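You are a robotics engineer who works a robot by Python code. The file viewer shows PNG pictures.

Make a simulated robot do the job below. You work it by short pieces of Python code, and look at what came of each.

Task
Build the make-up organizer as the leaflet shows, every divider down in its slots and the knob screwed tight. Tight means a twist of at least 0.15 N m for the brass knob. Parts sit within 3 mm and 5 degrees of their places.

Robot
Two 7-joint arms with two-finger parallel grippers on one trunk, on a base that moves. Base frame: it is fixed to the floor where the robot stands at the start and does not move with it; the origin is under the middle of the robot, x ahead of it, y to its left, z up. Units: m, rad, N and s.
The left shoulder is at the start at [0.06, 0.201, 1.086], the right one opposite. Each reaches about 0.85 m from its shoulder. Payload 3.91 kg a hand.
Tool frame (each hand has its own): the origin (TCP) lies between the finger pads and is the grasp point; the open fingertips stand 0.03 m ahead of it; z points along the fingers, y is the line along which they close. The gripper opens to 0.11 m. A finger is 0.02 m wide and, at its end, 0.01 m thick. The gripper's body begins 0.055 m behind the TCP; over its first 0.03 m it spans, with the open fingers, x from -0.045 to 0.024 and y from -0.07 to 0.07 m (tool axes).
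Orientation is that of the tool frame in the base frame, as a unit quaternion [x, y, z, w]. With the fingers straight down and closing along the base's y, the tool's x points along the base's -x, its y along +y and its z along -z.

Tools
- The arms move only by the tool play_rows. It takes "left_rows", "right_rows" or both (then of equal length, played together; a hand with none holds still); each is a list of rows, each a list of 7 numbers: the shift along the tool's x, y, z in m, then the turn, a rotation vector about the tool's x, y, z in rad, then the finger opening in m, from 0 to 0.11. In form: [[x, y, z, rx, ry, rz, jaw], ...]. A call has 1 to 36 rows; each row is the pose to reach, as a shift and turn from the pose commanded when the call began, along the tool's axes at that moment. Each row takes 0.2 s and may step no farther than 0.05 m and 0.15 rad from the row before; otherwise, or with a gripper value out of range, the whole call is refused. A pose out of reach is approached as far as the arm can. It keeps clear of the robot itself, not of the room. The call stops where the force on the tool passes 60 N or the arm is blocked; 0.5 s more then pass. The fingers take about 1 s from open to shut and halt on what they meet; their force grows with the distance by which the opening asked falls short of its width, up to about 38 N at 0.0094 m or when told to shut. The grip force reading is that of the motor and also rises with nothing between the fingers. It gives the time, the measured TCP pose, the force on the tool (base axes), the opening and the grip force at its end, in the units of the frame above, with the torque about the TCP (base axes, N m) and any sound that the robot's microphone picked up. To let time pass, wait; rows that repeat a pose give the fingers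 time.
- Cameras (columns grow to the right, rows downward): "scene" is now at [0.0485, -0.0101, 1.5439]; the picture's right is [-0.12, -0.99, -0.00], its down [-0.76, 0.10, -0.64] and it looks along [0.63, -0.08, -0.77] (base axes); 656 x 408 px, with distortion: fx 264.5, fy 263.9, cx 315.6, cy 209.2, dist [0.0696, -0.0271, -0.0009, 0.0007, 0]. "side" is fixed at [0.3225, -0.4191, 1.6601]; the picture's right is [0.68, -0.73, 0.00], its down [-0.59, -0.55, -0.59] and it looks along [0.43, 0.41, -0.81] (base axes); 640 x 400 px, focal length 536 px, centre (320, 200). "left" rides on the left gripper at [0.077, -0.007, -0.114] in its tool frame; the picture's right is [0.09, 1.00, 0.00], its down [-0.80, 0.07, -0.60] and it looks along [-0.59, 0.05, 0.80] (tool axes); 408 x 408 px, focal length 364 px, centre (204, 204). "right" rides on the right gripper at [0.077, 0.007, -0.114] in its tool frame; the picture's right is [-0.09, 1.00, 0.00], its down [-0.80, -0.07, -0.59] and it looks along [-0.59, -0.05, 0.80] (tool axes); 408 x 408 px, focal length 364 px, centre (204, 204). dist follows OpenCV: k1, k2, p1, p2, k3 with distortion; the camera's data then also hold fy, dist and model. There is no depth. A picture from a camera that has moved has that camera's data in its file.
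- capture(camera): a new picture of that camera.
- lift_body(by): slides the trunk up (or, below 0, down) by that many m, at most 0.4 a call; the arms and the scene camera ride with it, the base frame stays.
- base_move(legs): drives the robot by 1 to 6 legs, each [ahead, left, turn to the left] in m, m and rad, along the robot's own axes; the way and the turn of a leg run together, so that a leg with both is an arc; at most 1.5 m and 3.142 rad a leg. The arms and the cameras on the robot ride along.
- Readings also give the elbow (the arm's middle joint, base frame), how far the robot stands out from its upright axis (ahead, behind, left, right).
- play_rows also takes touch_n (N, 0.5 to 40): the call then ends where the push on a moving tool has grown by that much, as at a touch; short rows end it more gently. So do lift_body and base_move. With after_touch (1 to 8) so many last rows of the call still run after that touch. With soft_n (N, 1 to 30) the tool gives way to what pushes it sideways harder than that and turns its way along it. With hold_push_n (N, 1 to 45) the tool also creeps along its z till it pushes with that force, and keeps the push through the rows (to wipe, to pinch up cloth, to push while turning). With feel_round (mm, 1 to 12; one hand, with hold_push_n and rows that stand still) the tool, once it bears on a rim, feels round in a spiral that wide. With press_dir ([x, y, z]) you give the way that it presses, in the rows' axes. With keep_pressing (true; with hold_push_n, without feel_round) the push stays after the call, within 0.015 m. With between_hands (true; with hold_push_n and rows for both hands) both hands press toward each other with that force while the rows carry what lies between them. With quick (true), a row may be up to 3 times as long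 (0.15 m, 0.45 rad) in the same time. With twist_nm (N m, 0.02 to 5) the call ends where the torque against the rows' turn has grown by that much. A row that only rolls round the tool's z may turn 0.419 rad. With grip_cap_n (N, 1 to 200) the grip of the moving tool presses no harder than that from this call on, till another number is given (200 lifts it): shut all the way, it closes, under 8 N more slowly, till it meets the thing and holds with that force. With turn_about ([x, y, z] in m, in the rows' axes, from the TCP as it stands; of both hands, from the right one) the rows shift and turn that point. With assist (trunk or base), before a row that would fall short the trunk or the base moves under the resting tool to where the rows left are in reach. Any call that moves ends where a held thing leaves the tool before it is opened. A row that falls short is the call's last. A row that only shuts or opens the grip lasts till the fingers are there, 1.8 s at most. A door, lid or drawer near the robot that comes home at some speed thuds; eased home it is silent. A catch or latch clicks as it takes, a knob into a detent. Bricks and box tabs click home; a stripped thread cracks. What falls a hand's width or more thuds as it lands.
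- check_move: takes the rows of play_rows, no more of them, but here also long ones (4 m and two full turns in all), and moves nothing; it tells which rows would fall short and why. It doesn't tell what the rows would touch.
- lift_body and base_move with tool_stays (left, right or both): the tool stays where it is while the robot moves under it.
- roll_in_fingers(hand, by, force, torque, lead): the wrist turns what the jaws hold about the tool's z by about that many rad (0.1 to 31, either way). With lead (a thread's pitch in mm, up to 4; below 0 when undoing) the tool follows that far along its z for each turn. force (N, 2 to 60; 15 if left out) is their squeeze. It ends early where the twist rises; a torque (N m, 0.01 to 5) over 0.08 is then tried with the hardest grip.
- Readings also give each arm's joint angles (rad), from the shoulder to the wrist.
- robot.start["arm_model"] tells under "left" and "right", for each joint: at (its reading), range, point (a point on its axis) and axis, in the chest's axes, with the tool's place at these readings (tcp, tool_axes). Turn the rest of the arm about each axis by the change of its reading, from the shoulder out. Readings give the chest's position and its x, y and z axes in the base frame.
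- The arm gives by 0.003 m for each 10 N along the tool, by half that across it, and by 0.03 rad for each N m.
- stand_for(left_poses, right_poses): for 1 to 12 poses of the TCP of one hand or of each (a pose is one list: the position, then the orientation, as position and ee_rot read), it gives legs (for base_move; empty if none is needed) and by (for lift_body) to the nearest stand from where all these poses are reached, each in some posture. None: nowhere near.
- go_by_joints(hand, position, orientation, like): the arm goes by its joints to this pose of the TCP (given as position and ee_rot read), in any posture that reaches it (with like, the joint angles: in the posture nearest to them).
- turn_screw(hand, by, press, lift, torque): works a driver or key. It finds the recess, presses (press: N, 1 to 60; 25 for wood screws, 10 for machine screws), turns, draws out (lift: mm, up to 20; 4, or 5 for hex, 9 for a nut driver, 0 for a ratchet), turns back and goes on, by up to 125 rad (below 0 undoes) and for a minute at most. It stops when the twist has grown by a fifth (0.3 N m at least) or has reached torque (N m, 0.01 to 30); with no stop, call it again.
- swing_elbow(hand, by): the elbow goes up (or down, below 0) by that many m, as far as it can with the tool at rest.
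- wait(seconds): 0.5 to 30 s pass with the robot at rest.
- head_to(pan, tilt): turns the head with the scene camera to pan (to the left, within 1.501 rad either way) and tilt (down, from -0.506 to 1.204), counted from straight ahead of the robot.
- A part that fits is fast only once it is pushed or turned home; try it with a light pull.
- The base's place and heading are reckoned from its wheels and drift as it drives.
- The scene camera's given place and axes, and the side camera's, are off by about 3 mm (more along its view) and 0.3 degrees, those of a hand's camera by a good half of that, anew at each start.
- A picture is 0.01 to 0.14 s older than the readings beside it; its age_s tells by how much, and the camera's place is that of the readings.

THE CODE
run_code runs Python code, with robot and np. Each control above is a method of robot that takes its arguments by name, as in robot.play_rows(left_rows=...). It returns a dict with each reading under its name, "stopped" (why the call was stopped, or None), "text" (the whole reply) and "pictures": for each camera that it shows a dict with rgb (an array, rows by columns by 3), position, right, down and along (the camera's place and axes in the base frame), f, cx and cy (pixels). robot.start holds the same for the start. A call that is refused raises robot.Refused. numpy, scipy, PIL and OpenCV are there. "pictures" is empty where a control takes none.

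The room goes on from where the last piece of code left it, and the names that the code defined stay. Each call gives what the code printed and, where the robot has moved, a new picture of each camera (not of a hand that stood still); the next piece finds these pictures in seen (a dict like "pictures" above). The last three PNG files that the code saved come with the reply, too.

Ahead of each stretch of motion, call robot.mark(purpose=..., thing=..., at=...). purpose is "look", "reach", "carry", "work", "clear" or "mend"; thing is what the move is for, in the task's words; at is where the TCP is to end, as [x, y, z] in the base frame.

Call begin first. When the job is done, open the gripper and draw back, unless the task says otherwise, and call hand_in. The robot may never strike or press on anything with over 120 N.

Request:
begin()

```text
The code runs in /workdir/runs/start0.
time: 0.0
left_position: [0.4341, 0.0976, 1.1355]
left_ee_rot: [-0.001, 1.0, 0.001, -0.001]
left_wrist_force: [0.3, -0.1, 0.6]
left_torque: [0.02, -0.04, -0.02]
left_opening: 0.1101
left_finger_force: 0.1
left_joint angles: [-0.426, 0.375, 0.042, 1.559, -0.333, 1.381, 0.559]
left_elbow: [0.174, 0.2608, 1.3967]
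right_position: [0.3776, -0.2366, 1.068]
right_ee_rot: [0.001, 1.0, 0.0, -0.001]
right_wrist_force: [-0.5, -0.1, 0.1]
right_torque: [-0.01, 0.0, 0.0]
right_opening: 0.1101
right_finger_force: 0.1
right_joint angles: [-0.136, 0.126, -0.04, 1.936, -0.379, 1.143, 0.267]
right_elbow: [0.1005, -0.31, 1.4059]
trunk travel left (down, up): [-0.53, 0.06]
robot x, y, heading: [-0.0009, -0.0019, 0.0]
stands out: [0.486, 0.287, 0.332, 0.378]
chest position: [0.0016, -0.0002, 1.0857]
chest axes: [[1.0, 0.0, -0.0015], [0.0, 1.0, 0.0003], [0.0015, -0.0003, 1.0]]
head pan, tilt: [-0.124, 0.876]
at 0 s; pictures: scene, right, left, side
```

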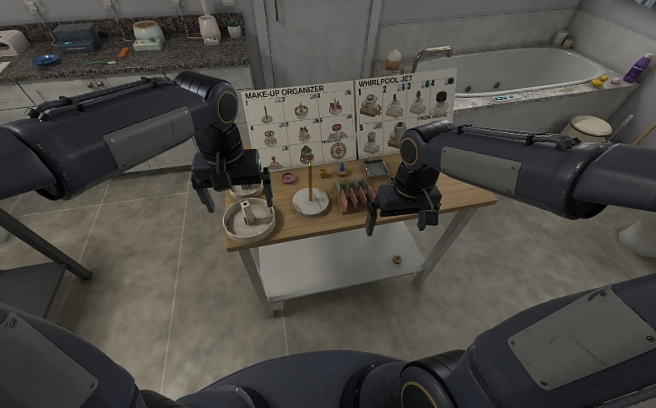

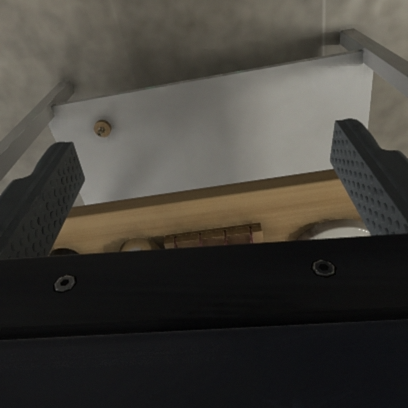

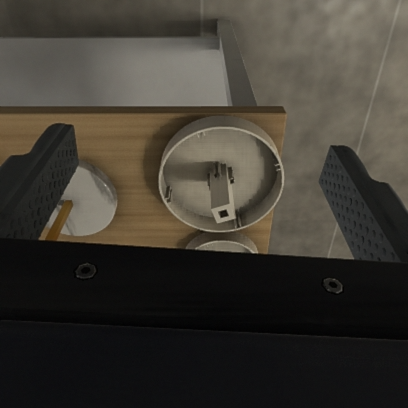

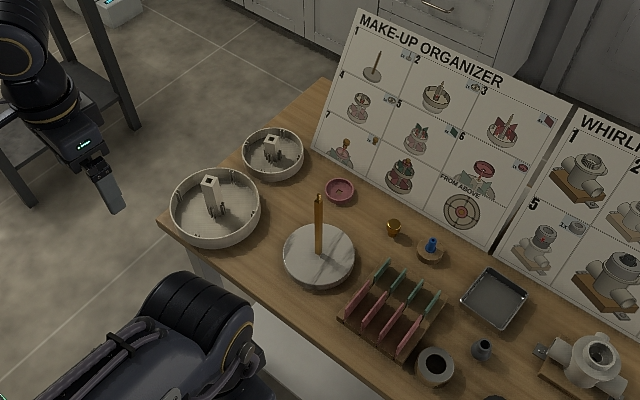

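```python
from PIL import Image
import cv2
P=robot.start['pictures']
print(robot.start.keys())
for k,v in P.items(): print(k,{a:b for a,b in v.items() if a!='rgb'})
def crop(p,box,s,name):
    im=Image.fromarray(p['rgb'] if isinstance(p,dict) else p).crop(box)
    im=im.resize((int(im.width*s),int(im.height*s)),Image.LANCZOS); im.save(name)
crop(P['side'],(300,0,580,260),4.5,'a.png')
crop(P['scene'],(230,60,470,250),5.5,'b.png')
crop(P['side'],(150,110,550,400),3.5,'c.png')
print(robot.start['arm_model'])
```

```text
dict_keys(['stopped', 'text', 'time', 'left_position', 'left_ee_rot', 'left_wrist_force', 'left_torque', 'left_opening', 'left_finger_force', 'left_joint angles', 'left_elbow', 'right_position', 'right_ee_rot', 'right_wrist_force', 'right_torque', 'right_opening', 'right_finger_force', 'right_joint angles', 'right_elbow', 'trunk travel left (down, up)', 'robot x, y, heading', 'stands out', 'chest position', 'chest axes', 'head pan, tilt', 'pictures', 'arm_model'])
scene {'position': array([ 0.0485, -0.0101,  1.5439]), 'right': array([-1.244e-01, -9.922e-01, -1.000e-04]), 'down': array([-0.7632,  0.0958, -0.6391]), 'along': array([ 0.6341, -0.0794, -0.7691]), 'f': 264.5, 'cx': 315.6, 'cy': 209.2, 'fy': 263.9, 'dist': array([ 0.0696, -0.0271, -0.0009,  0.0007,  0.    ]), 'model': 'radial', 'age_s': 0.05}
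right {'position': array([ 0.3008, -0.2288,  1.1814]), 'right': array([8.680e-02, 9.962e-01, 9.000e-04]), 'down': array([ 0.8025, -0.0705,  0.5925]), 'along': array([ 0.5903, -0.0507, -0.8056]), 'f': 363.8, 'cx': 204.0, 'cy': 204.0, 'age_s': 0.052}
left {'position': array([0.3577, 0.0917, 1.2495]), 'right': array([-0.0886,  0.996 ,  0.0016]), 'down': array([0.8014, 0.0703, 0.5939]), 'along': array([ 0.5915,  0.0539, -0.8045]), 'f': 363.8, 'cx': 204.0, 'cy': 204.0, 'age_s': 0.041}
side {'position': array([ 0.3225, -0.4191,  1.6601]), 'right': array([ 0.6836, -0.7298,  0.    ]), 'down': array([-0.5876, -0.5504, -0.5932]), 'along': array([ 0.4329,  0.4055, -0.8051]), 'f': 536.3, 'cx': 320.0, 'cy': 200.0, 'age_s': 0.035}
{'left': {'at': [-0.42569, 0.37542, 0.04224, 1.5584, -0.33318, 1.38143, 0.55816], 'range': [[-2.25147, 2.25147], [-1.46608, 2.05949], [-2.56563, 2.56563], [0.03491, 2.6529], [-2.86234, 2.86234], [-2.00713, 2.00713], [-3.00197, 3.00197]], 'point': [[0.0586, 0.1465, -0.1509], [0.0584, 0.2018, 0.0002], [0.0921, 0.2197, 0.0942], [0.1708, 0.2616, 0.3133], [0.254, 0.2096, 0.2947], [0.4308, 0.0993, 0.2552], [0.431, 0.0993, 0.1852]], 'axis': [[-0.0014, 0.3432, 0.9393], [0.4134, 0.8554, -0.3119], [-0.3326, -0.177, -0.9263], [0.4489, 0.8341, -0.3206], [-0.8334, 0.5202, 0.1864], [0.5296, 0.8482, 0.0008], [-0.002, 0.0004, 1.0]], 'slides': [False, False, False, False, False, False, False], 'tcp': [0.4312, 0.0992, 0.0502], 'tool_axes': [[-1.0, 0.0, -0.002], [0.0, 1.0, -0.0003], [0.002, -0.0004, -1.0]]}, 'right': {'at': [-0.13666, 0.12601, -0.03979, 1.93592, -0.37874, 1.14302, 0.26651], 'range': [[-2.25147, 2.25147], [-1.46608, 2.05949], [-2.56563, 2.56563], [0.03491, 2.6529], [-2.86234, 2.86234], [-2.00713, 2.00713], [-3.00197, 3.00197]], 'point': [[0.0586, -0.1459, -0.1508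], [0.0584, -0.2011, 0.0004], [0.0709, -0.2339, 0.0955], [0.1, -0.3105, 0.3175], [0.1877, -0.2866, 0.2762], [0.3741, -0.2357, 0.1885], [0.3742, -0.2357, 0.1185]], 'axis': [[0.0014, 0.3426, -0.9395], [-0.1367, 0.9307, 0.3392], [0.1231, -0.3238, 0.9381], [-0.0975, 0.9368, 0.3361], [0.8785, 0.2397, -0.4133], [-0.2635, 0.9647, -0.0006], [0.0019, -0.0001, -1.0]], 'slides': [False, False, False, False, False, False, False], 'tcp': [0.3745, -0.2357, -0.0165], 'tool_axes': [[-1.0, -0.0002, -0.0019], [-0.0002, 1.0, -0.0001], [0.0019, -0.0001, -1.0]]}}
at 0 s; pictures: a.png, b.png, c.png
```

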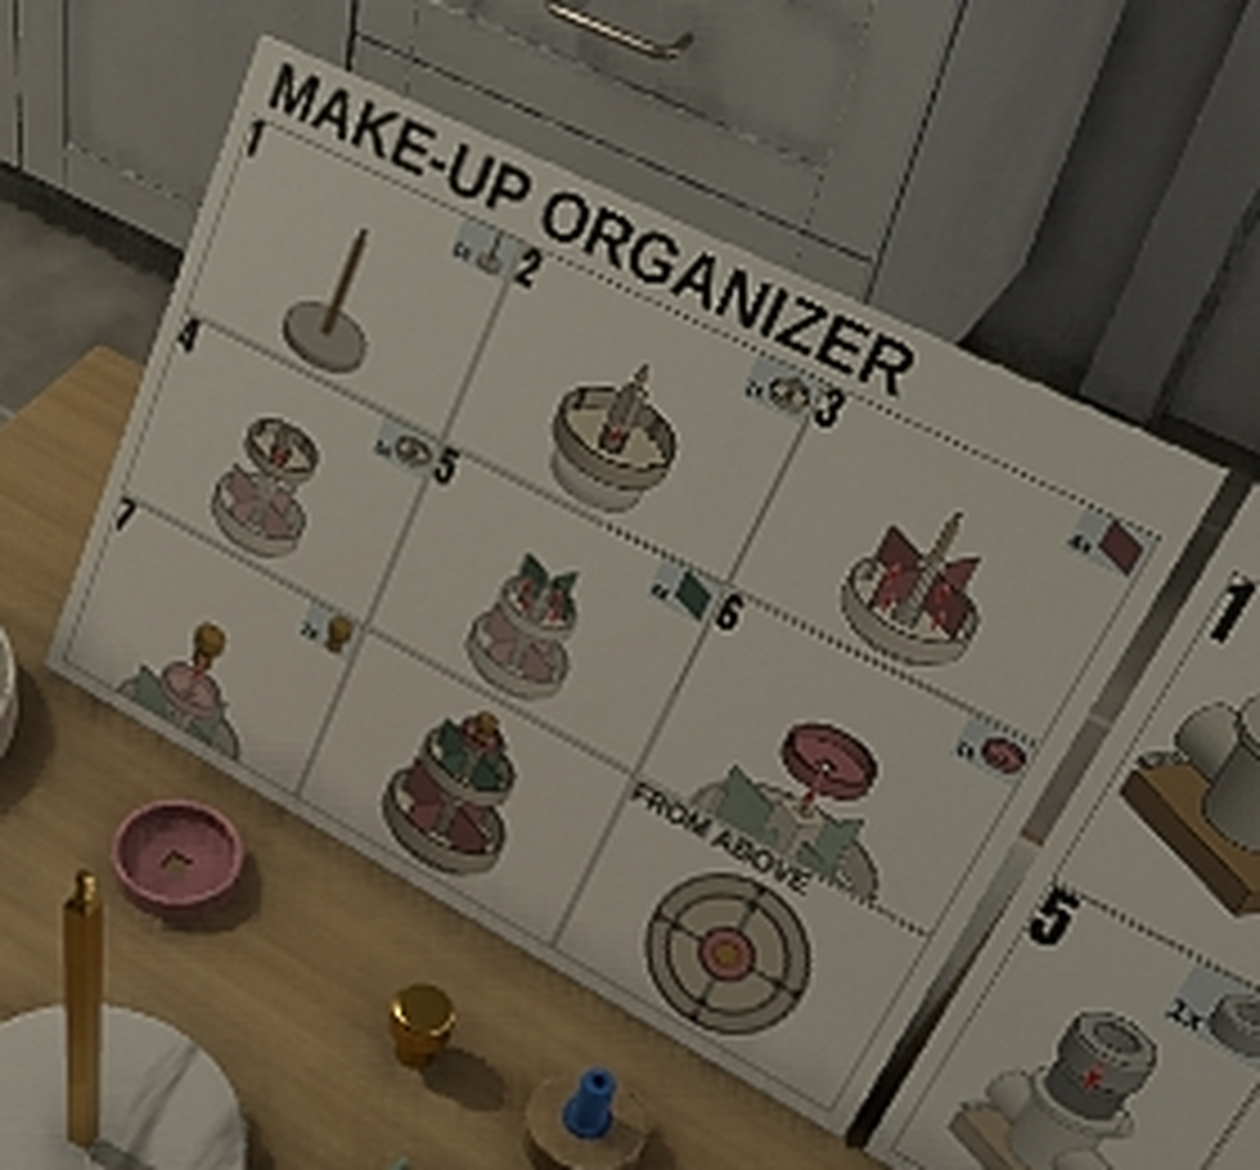

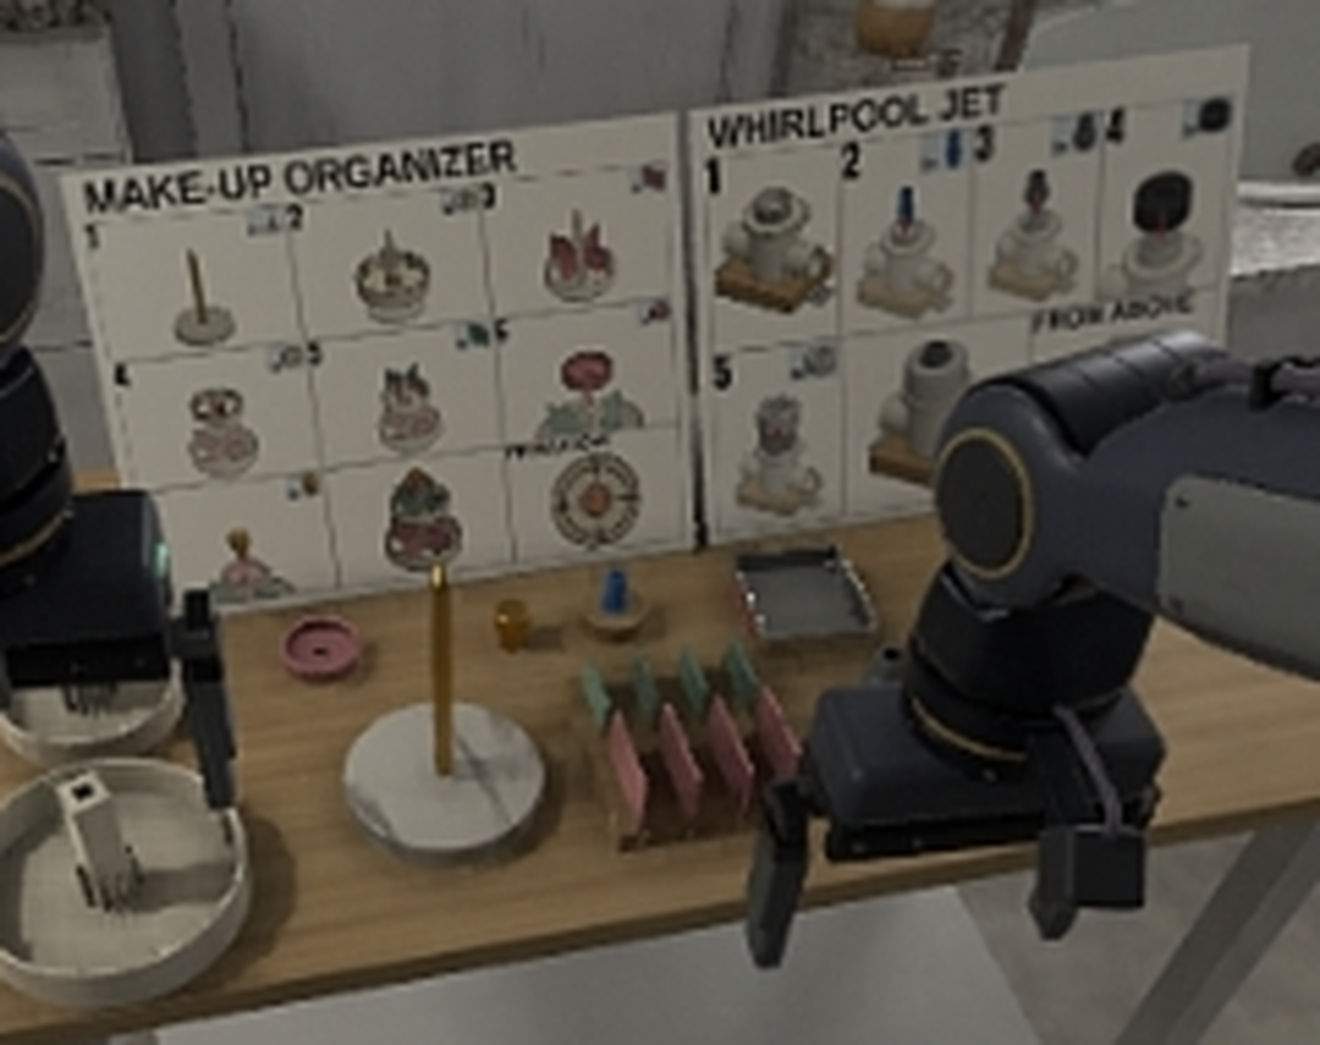

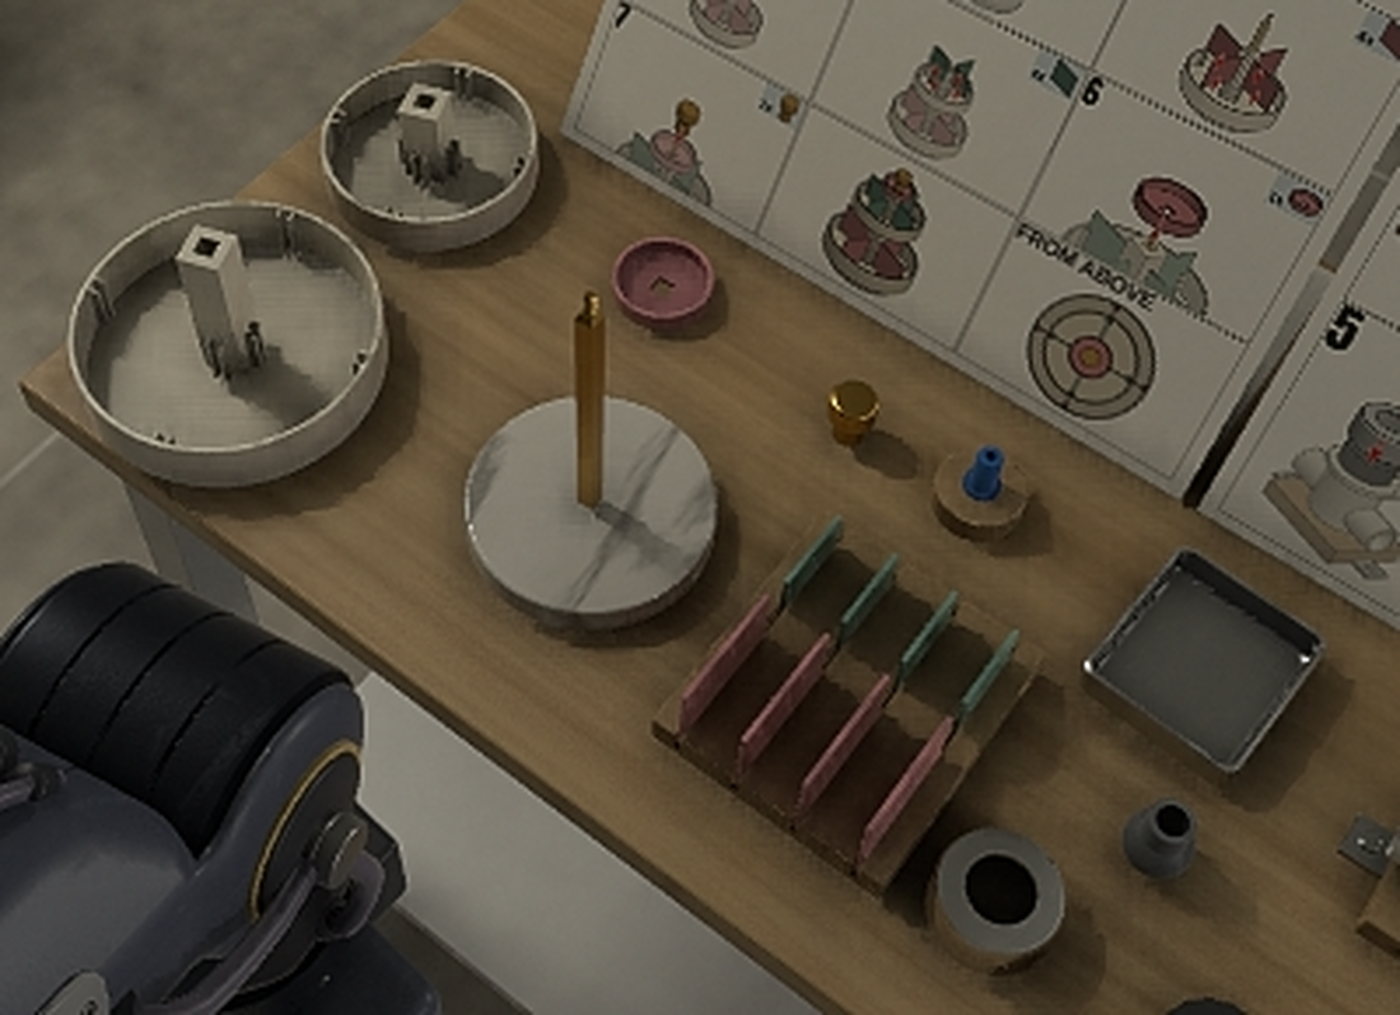

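```python
from scipy.spatial.transform import Rotation as Rot
from scipy.optimize import least_squares
from PIL import ImageDraw
def cap(cam,n=4):
    ps=[robot.capture(camera=cam)['pictures'][cam] for i in range(n)]
    p=dict(ps[-1]); p['flt']=np.mean([q['rgb'].astype(float) for q in ps],0); p['rgb']=np.clip(p['flt']+.5,0,255).astype(np.uint8)
    return p
def Kof(p): return np.array([[p['f'],0,p['cx']],[0,p.get('fy',p['f']),p['cy']],[0,0,1.]])
def Rof(p):
    R=np.array([p['right'],p['down'],p['along']],float); u,s,vt=np.linalg.svd(R); return u@vt
def proj(p,X):
    X=np.atleast_2d(np.array(X,float)); c=(X-p['position'])@Rof(p).T
    x=c[:,0]/c[:,2]; y=c[:,1]/c[:,2]
    if p.get('dist') is not None:
        k1,k2,p1,p2,k3=p['dist']; r2=x*x+y*y; g=1+k1*r2+k2*r2*r2+k3*r2**3
        x,y=x*g+2*p1*x*y+p2*(r2+2*x*x), y*g+p1*(r2+2*y*y)+2*p2*x*y
    return np.c_[p['f']*x+p['cx'],p.get('fy',p['f'])*y+p['cy']]
def ray(p,uv):
    uv=np.array(uv,float)
    if p.get('dist') is not None:
        x,y=cv2.undistortPoints(uv.reshape(1,1,2),Kof(p),np.array(p['dist'],float)).ravel()
    else: x,y=(uv[0]-p['cx'])/p['f'],(uv[1]-p['cy'])/p['f']
    d=Rof(p).T@np.array([x,y,1.]); return d/np.linalg.norm(d)
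def onz(p,uv,z):
    d=ray(p,uv); return p['position']+d*(z-p['position'][2])/d[2]
def tri(*obs):
    A=np.zeros((3,3));b=np.zeros(3)
    for p,uv in obs:
        d=ray(p,uv);M=np.eye(3)-np.outer(d,d);A+=M;b+=M@p['position']
    X=np.linalg.solve(A,b)
    return X,[np.round(proj(p,X)[0]-uv,2) for p,uv in obs]
def zoom(p,box,s,name,gamma=0.75,pts=None,lines=None,grid=10):
    a=(p['flt'] if 'flt' in p else p['rgb'].astype(float))[box[1]:box[3],box[0]:box[2]]
    a=(np.clip(a/max(np.percentile(a,99.8),1),0,1)**gamma*255).astype(np.uint8)
    im=Image.fromarray(a).resize((int(a.shape[1]*s),int(a.shape[0]*s)),Image.BICUBIC)
    d=ImageDraw.Draw(im)
    T=lambda q:((q[0]-box[0])*s,(q[1]-box[1])*s)   # continuous pixel coords (pixel i spans i..i+1)
    if grid:
        for x in range((box[0]//grid+1)*grid,box[2],grid):
            d.line([T((x,box[1])),(T((x,0))[0],8)],fill=(255,255,0)); d.text((T((x,0))[0]+2,8),str(x),fill=(255,255,0))
        for y in range((box[1]//grid+1)*grid,box[3],grid):
            d.line([T((box[0],y)),(8,T((0,y))[1])],fill=(255,255,0)); d.text((9,T((0,y))[1]-5),str(y),fill=(255,255,0))
    if pts is not None:
        for q in pts:
            x,y=T(q); d.ellipse([x-2,y-2,x+2,y+2],fill=(255,0,0))
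    if lines is not None:
        for L in lines: d.line([T(q) for q in L],fill=(0,255,255),width=1)
    im.save(name); return im
np.set_printoptions(precision=4,suppress=True,linewidth=150)
S0=cap('side',8);C0=cap('scene',8);L0=cap('left',8);R0=cap('right',4)
zoom(S0,(160,115,320,260),8,'a.png')
zoom(L0,(140,100,300,260),8,'b.png')
zoom(C0,(215,145,395,255),8,'c.png')
```

```text
at 0 s; pictures: a.png, b.png, c.png
```

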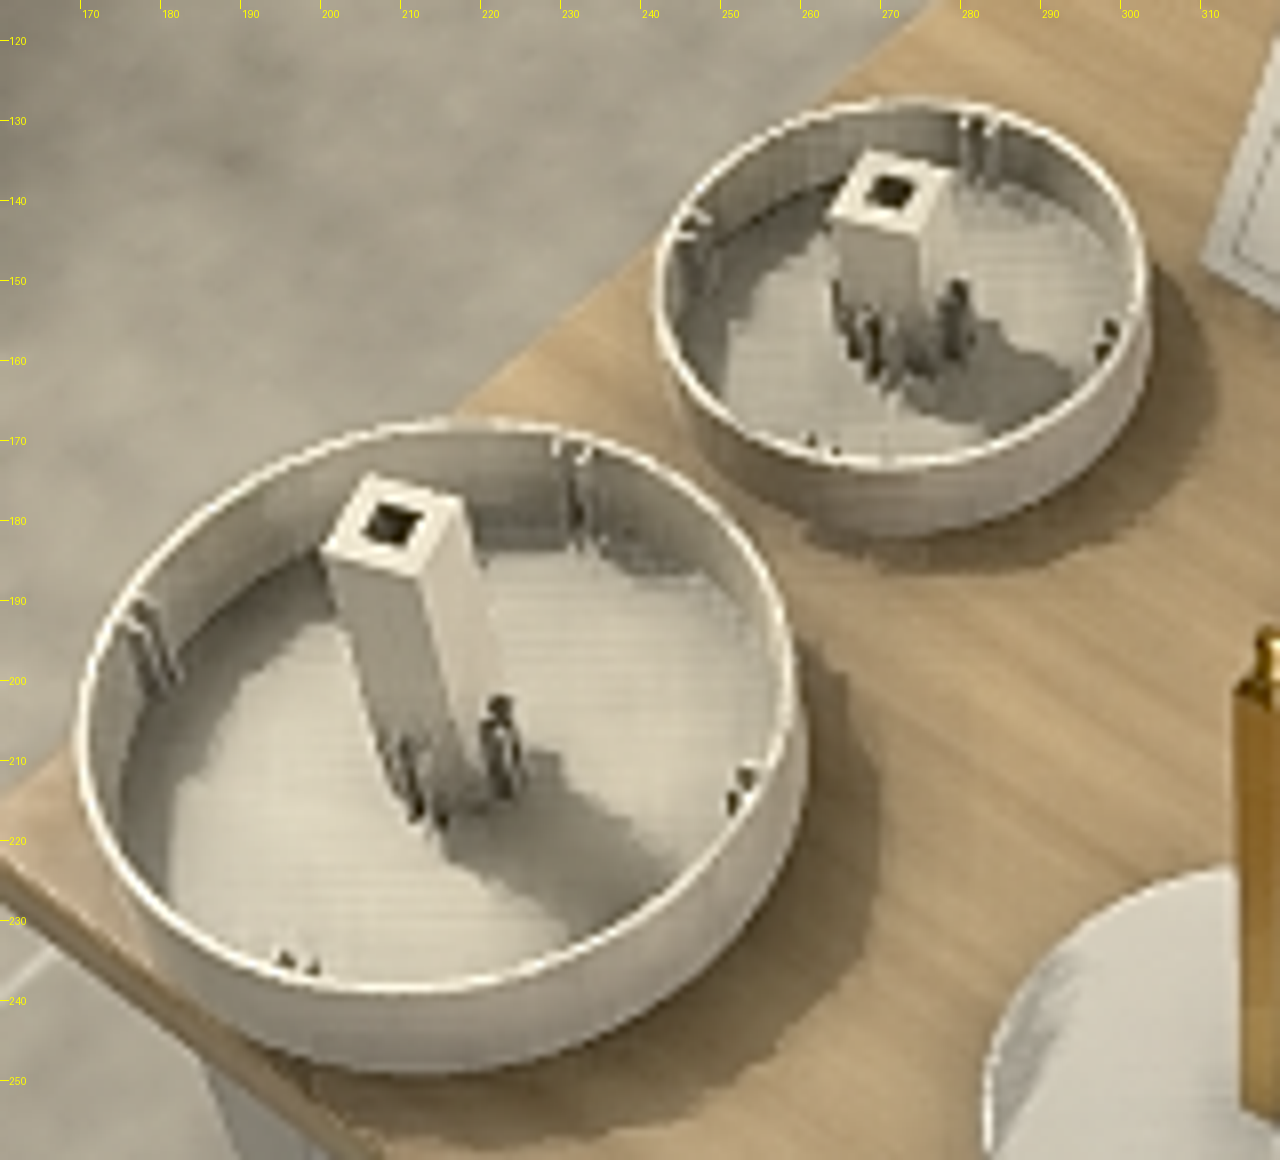

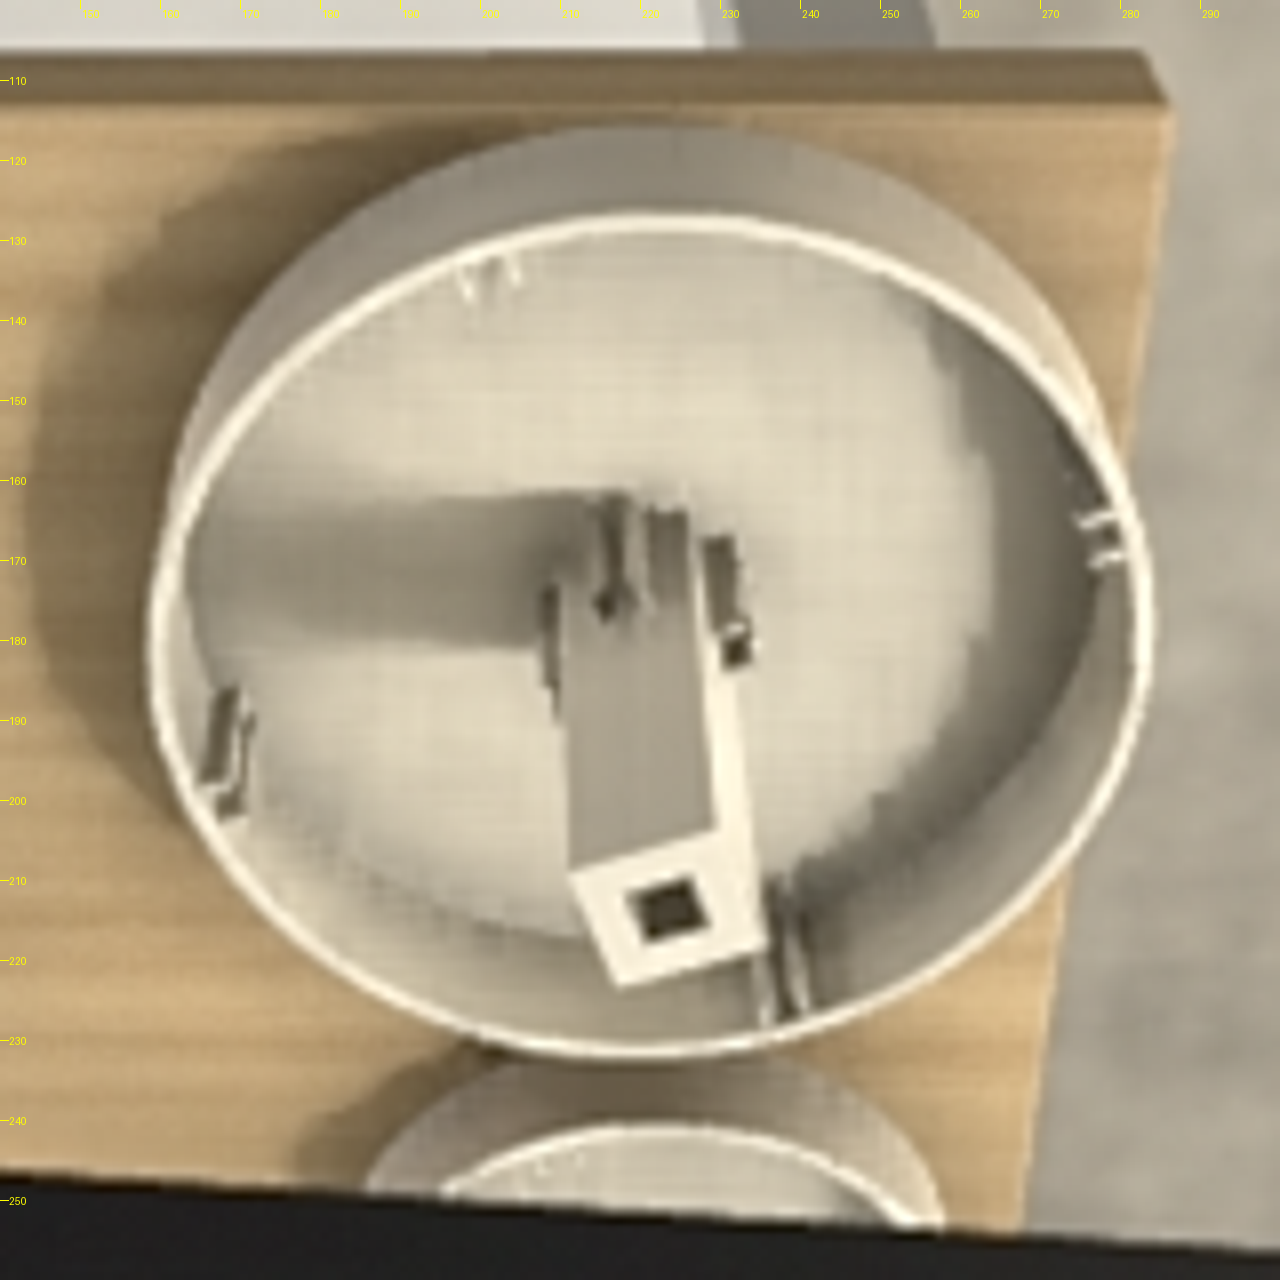

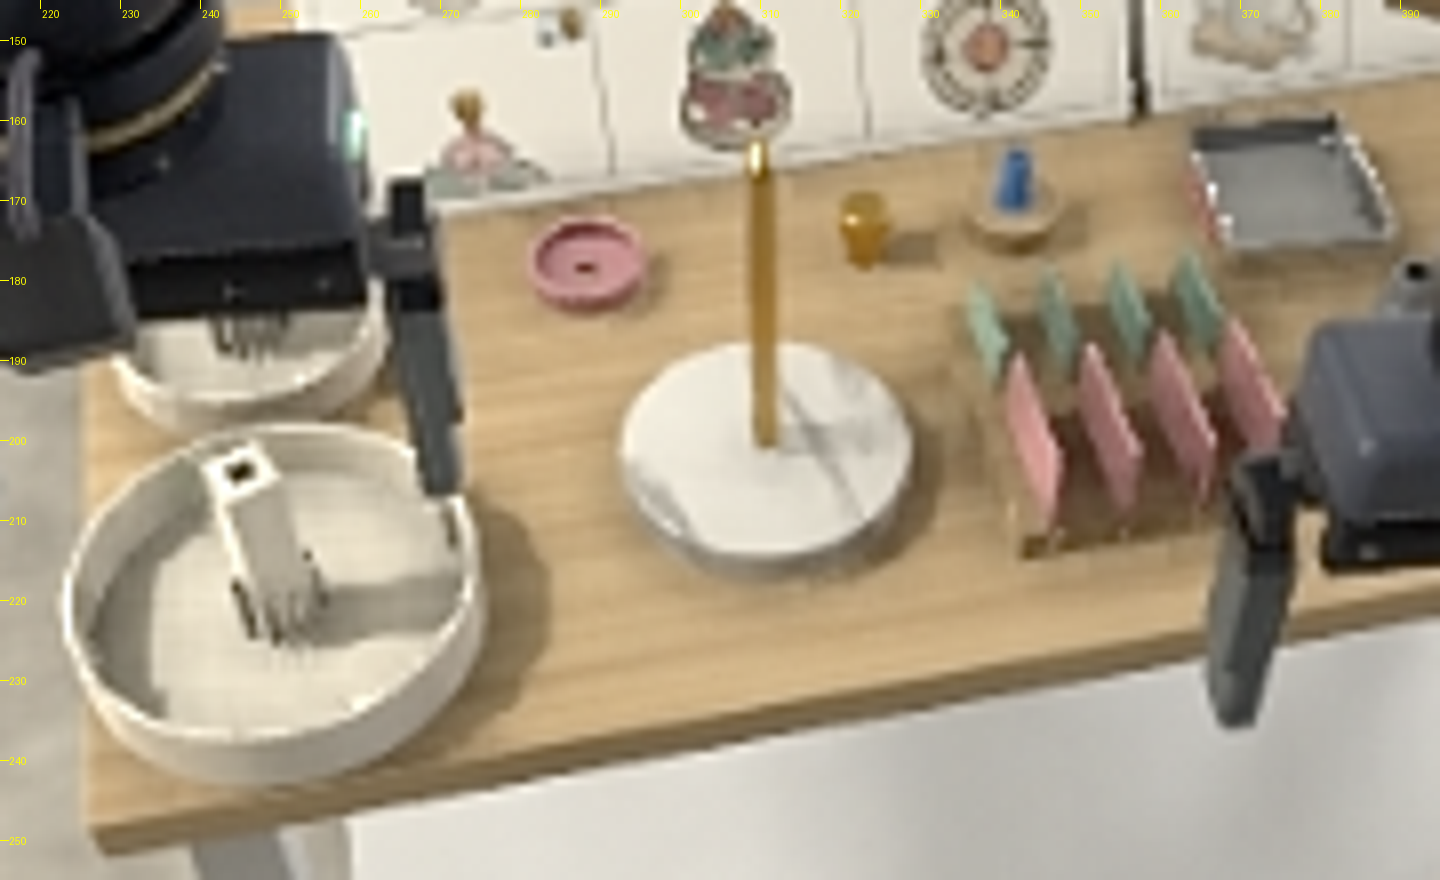

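```python
zoom(S0,(275,170,415,300),9,'a.png')
zoom(S0,(325,245,465,380),9,'b.png')
zoom(L0,(30,150,130,250),11,'c.png')
print('big hub top',tri((S0,(160+394/8,115+524/8)),(L0,(140+668/8,100+909/8)),(C0,(215+240/8,145+470/8))))
print('table corner',tri((L0,(140+1172/8,100+104/8)),(C0,(215+88/8,145+828/8)),(S0,(150+20/3.5,110+383/3.5))))
print('post tip',tri((S0,(318.8,194.5)),(C0,(215+758/8,145+143/8))))
print('post foot',tri((S0,(318.6,253)),(C0,(215+767/8,145+443/8))))
print('dish',tri((S0,(150+663/3.5,110+277/3.5)),(C0,(215+586/8,145+257/8))))
print('knob',tri((S0,(150+854/3.5,110+401/3.5)),(C0,(215+865/8,145+208/8))))
```

```text
big hub top (array([0.6274, 0.1418, 0.9003]), [array([-0.21, -1.02]), array([1.4 , 0.43]), array([1.03, 0.47])])
table corner (array([0.5345, 0.2188, 0.7962]), [array([1.71, 0.41]), array([1.02, 0.28]), array([-0.1 , -0.59])])
post tip (array([ 0.6888, -0.0733,  0.995 ]), [array([-0.04, -1.59]), array([0.5 , 0.62])])
post foot (array([ 0.6872, -0.074 ,  0.8198]), [array([ 0.01, -1.13]), array([0.37, 0.42])])
dish (array([0.8269, 0.0003, 0.8127]), [array([-0.04, -1.44]), array([0.47, 0.57])])
knob (array([ 0.8223, -0.139 ,  0.8335]), [array([-0.03, -1.69]), array([0.51, 0.61])])
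at 0 s; pictures: a.png, b.png, c.png
```

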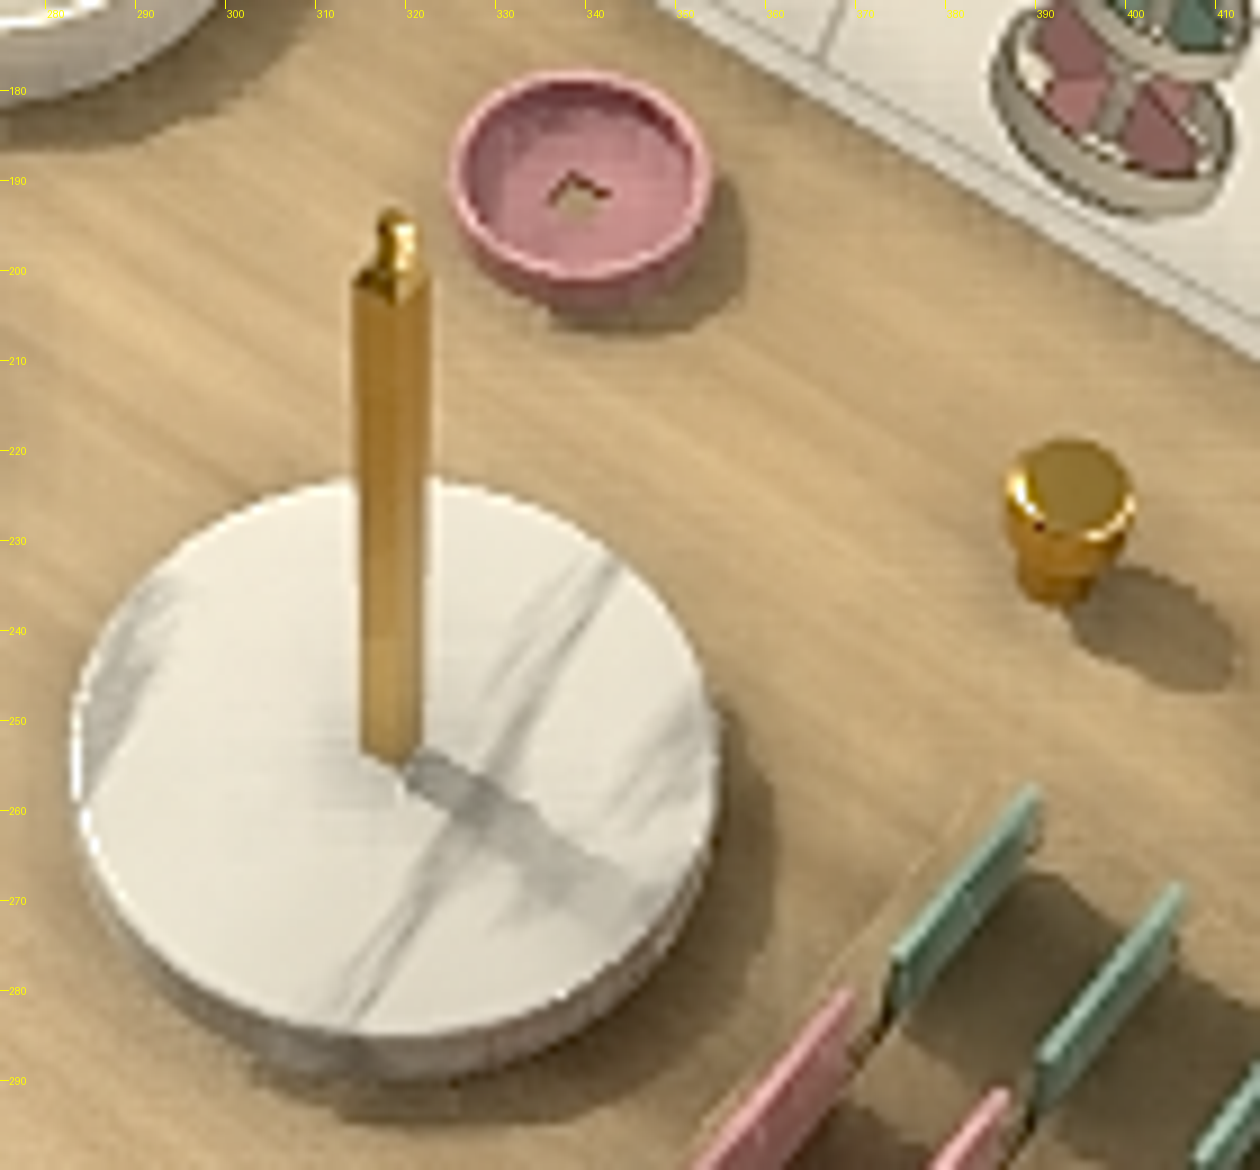

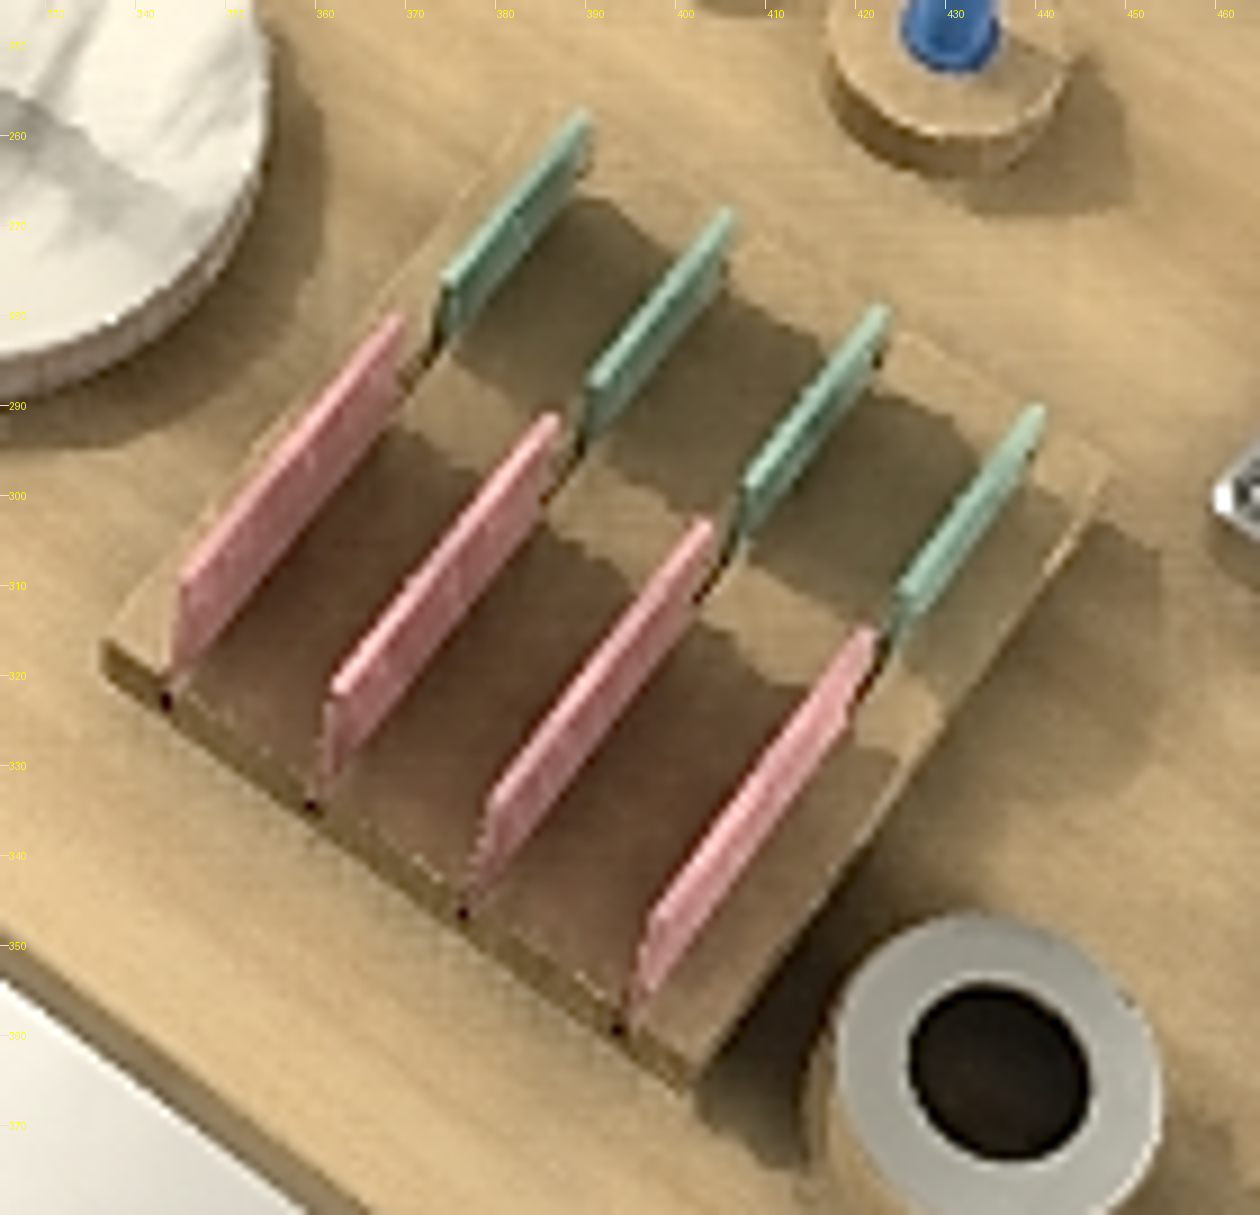

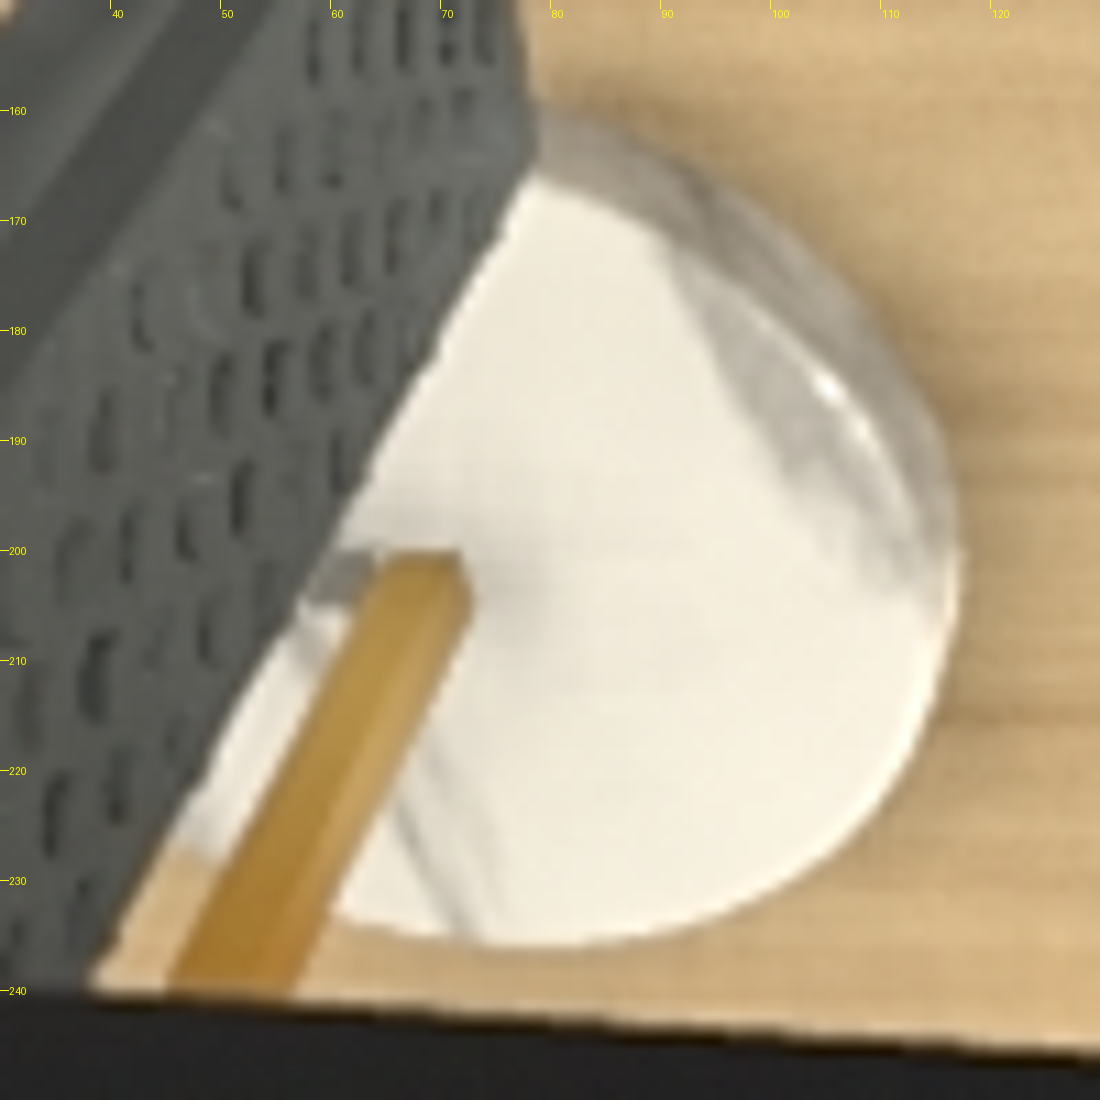

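```python
print('leg foot L', onz(C0,(270,317),0), onz(L0,(222,20),0), onz(R0,(345,31),0))
print('leg foot R', onz(C0,(415,287),0), onz(R0,(68,82),0))
print('shelf corner',tri((L0,(218,38)),(C0,(270,298)),(R0,(360,53))))
print('leaflet bottom right',tri((S0,(300+850/4.5,1143/4.5)),(C0,(230+695/5.5,60+550/5.5))))
print('leaflet top right',tri((S0,(300+1228/4.5,470/4.5)),(C0,(230+678/5.5,60+113/5.5))))
print('leaflet top left',tri((S0,(300+262/4.5,35/4.5)),(C0,(230+60/5.5,60+173/5.5))))
print('leaflet bottom left',onz(S0,(310.5,148.5),0.796))
def sq(p,pts,z):
    X=np.array([onz(p,u,z) for u in pts]); c=X.mean(0)
    e=np.roll(X,-1,0)-X; a=np.arctan2(e[:,1],e[:,0]); 
    return c,np.linalg.norm(e,axis=1),np.degrees(np.angle(np.exp(4j*a).sum())/4)
Z=lambda b,s,L:[(b[0]+x/s,b[1]+y/s) for x,y in L]
print('big hub L',sq(L0,Z((140,100),8,[(567,872),(718,828),(769,946),(618,990)]),0.900))
print('big hub S',sq(S0,Z((160,115),8,[(368,474),(464,496),(420,576),(322,552)]),0.900))
print('small hub S',sq(S0,Z((160,115),8,[(868,151),(953,167),(918,232),(830,215)]),0.862))
print('big slots L',sq(L0,Z((140,100),8,[(490,275),(1105,538),(780,1018),(222,800)]),0.83))
print('big slots S',sq(S0,Z((160,115),8,[(572,448),(742,785),(300,962),(133,612)]),0.83))
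print('small slots S',sq(S0,Z((160,115),8,[(978,120),(1108,338),(824,445),(690,222)]),0.825))
pk=Z((325,245),9,[(186,583),(396,318),(340,688),(551,416),(496,802),(704,521),(659,918),(866,630)])
gr=Z((325,245),9,[(449,285),(582,113),(596,387),(729,209),(752,490),(881,308),(905,598),(1037,407)])
pkc=Z((215,145),8,[(1056,455),(1017,355),(1136,452),(1090,343),(1210,437),(1164,332),(1283,410),(1234,320)])
grc=Z((215,145),8,[(1003,342),(977,280),(1076,330),(1048,268),(1147,322),(1117,260),(1220,312),(1188,250)])
for a,b in zip(pk+gr,pkc+grc): print(tri((S0,a),(C0,b)))
print('post foot edges',[onz(S0,u,0.816) for u in Z((275,170),9,[(361,751),(402,767),(424,742)])],[onz(L0,u,0.816) for u in Z((30,150),11,[(385,551),(460,550),(474,603)])])
print('dish hole',sq(S0,Z((275,170),9,[(573,171),(613,192),(586,222),(547,203)]),0.80))
zoom(C0,(350,110,470,245),8,'a.png');zoom(C0,(175,90,295,225),8,'b.png');zoom(S0,(0,60,160,230),7,'c.png')
```

```text
leg foot L [0.57   0.1831 0.    ] [0.5633 0.1682 0.    ] [ 0.5642  0.1722 -0.    ]
leg foot R [ 0.6402 -0.6876 -0.    ] [ 0.6403 -0.6986  0.    ]
shelf corner (array([0.575 , 0.1484, 0.2237]), [array([-0.49,  2.1 ]), array([1.21, 2.18]), array([2.64, 2.21])])
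leaflet bottom right (array([ 0.9128, -0.2973,  0.7977]), [array([-0.04, -1.58]), array([0.44, 0.52])])
leaflet top right (array([ 1.0545, -0.2823,  1.0676]), [array([ 0.01, -1.65]), array([0.36, 0.62])])
leaflet top left (array([1.0216, 0.1379, 1.0659]), [array([-0.2 , -2.14]), array([0.69, 1.01])])
leaflet bottom left [0.8737 0.1252 0.796 ]
big hub L (array([0.6273, 0.1401, 0.9   ]), array([0.0239, 0.0242, 0.0246, 0.0245]), np.float64(25.516265636902393))
big hub S (array([0.6261, 0.1399, 0.9   ]), array([0.0235, 0.0241, 0.0239, 0.0238]), np.float64(26.02514945826504))
small hub S (array([0.7966, 0.159 , 0.862 ]), array([0.0225, 0.0235, 0.0231, 0.0235]), np.float64(25.97981943190119))
big slots L (array([0.6309, 0.1403, 0.83  ]), array([0.113 , 0.1151, 0.1138, 0.1124]), np.float64(-20.353372445213658))
big slots S (array([0.6274, 0.1432, 0.83  ]), array([0.1145, 0.1095, 0.1145, 0.114 ]), np.float64(-19.852825785027708))
small slots S (array([0.7986, 0.1621, 0.825 ]), array([0.0852, 0.0791, 0.0856, 0.0827]), np.float64(-20.28005045098038))
(array([ 0.6239, -0.1936,  0.8628]), [array([ 0.06, -3.17]), array([1.01, 1.07])])
(array([ 0.6894, -0.1877,  0.8599]), [array([ 0.01, -1.6 ]), array([0.49, 0.55])])
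(array([ 0.6267, -0.2276,  0.8594]), [array([ 0.04, -1.63]), array([0.51, 0.54])])
(array([ 0.6934, -0.2215,  0.8595]), [array([ 0.01, -1.44]), array([0.44, 0.48])])
(array([ 0.6293, -0.2609,  0.8608]), [array([ 0.04, -2.14]), array([0.66, 0.68])])
(array([ 0.6951, -0.2554,  0.8608]), [array([ 0.01, -1.27]), array([0.38, 0.41])])
(array([ 0.6313, -0.294 ,  0.8686]), [array([ 0.01, -3.92]), array([1.22, 1.19])])
(array([ 0.6989, -0.2889,  0.8598]), [array([ 0.  , -1.59]), array([0.48, 0.5 ])])
(array([ 0.7079, -0.1864,  0.8485]), [array([ 0.  , -2.25]), array([0.69, 0.77])])
(array([ 0.7545, -0.1816,  0.8453]), [array([-0.  , -1.16]), array([0.35, 0.41])])
(array([ 0.7094, -0.2205,  0.8503]), [array([-0.  , -2.36]), array([0.72, 0.79])])
(array([ 0.7564, -0.2159,  0.8471]), [array([-0.  , -1.25]), array([0.37, 0.42])])
(array([ 0.7133, -0.2544,  0.8477]), [array([-0.  , -2.08]), array([0.63, 0.68])])
(array([ 0.7598, -0.2498,  0.8453]), [array([-0.  , -1.07]), array([0.32, 0.35])])
(array([ 0.7141, -0.2883,  0.8495]), [array([-0.01, -1.91]), array([0.57, 0.6 ])])
(array([ 0.7619, -0.284 ,  0.8462]), [array([-0.  , -0.72]), array([0.21, 0.23])])
post foot edges [array([ 0.6821, -0.0701,  0.816 ]), array([ 0.685 , -0.0787,  0.816 ]), array([ 0.6923, -0.078 ,  0.816 ])] [array([ 0.6872, -0.0832,  0.816 ]), array([ 0.6861, -0.0732,  0.816 ]), array([ 0.6949, -0.0725,  0.816 ])]
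dish hole (array([ 0.8266, -0.0006,  0.8   ]), array([0.0106, 0.0105, 0.0101, 0.0108]), np.float64(9.187987763957604))
at 0 s; pictures: a.png, b.png, c.png
```

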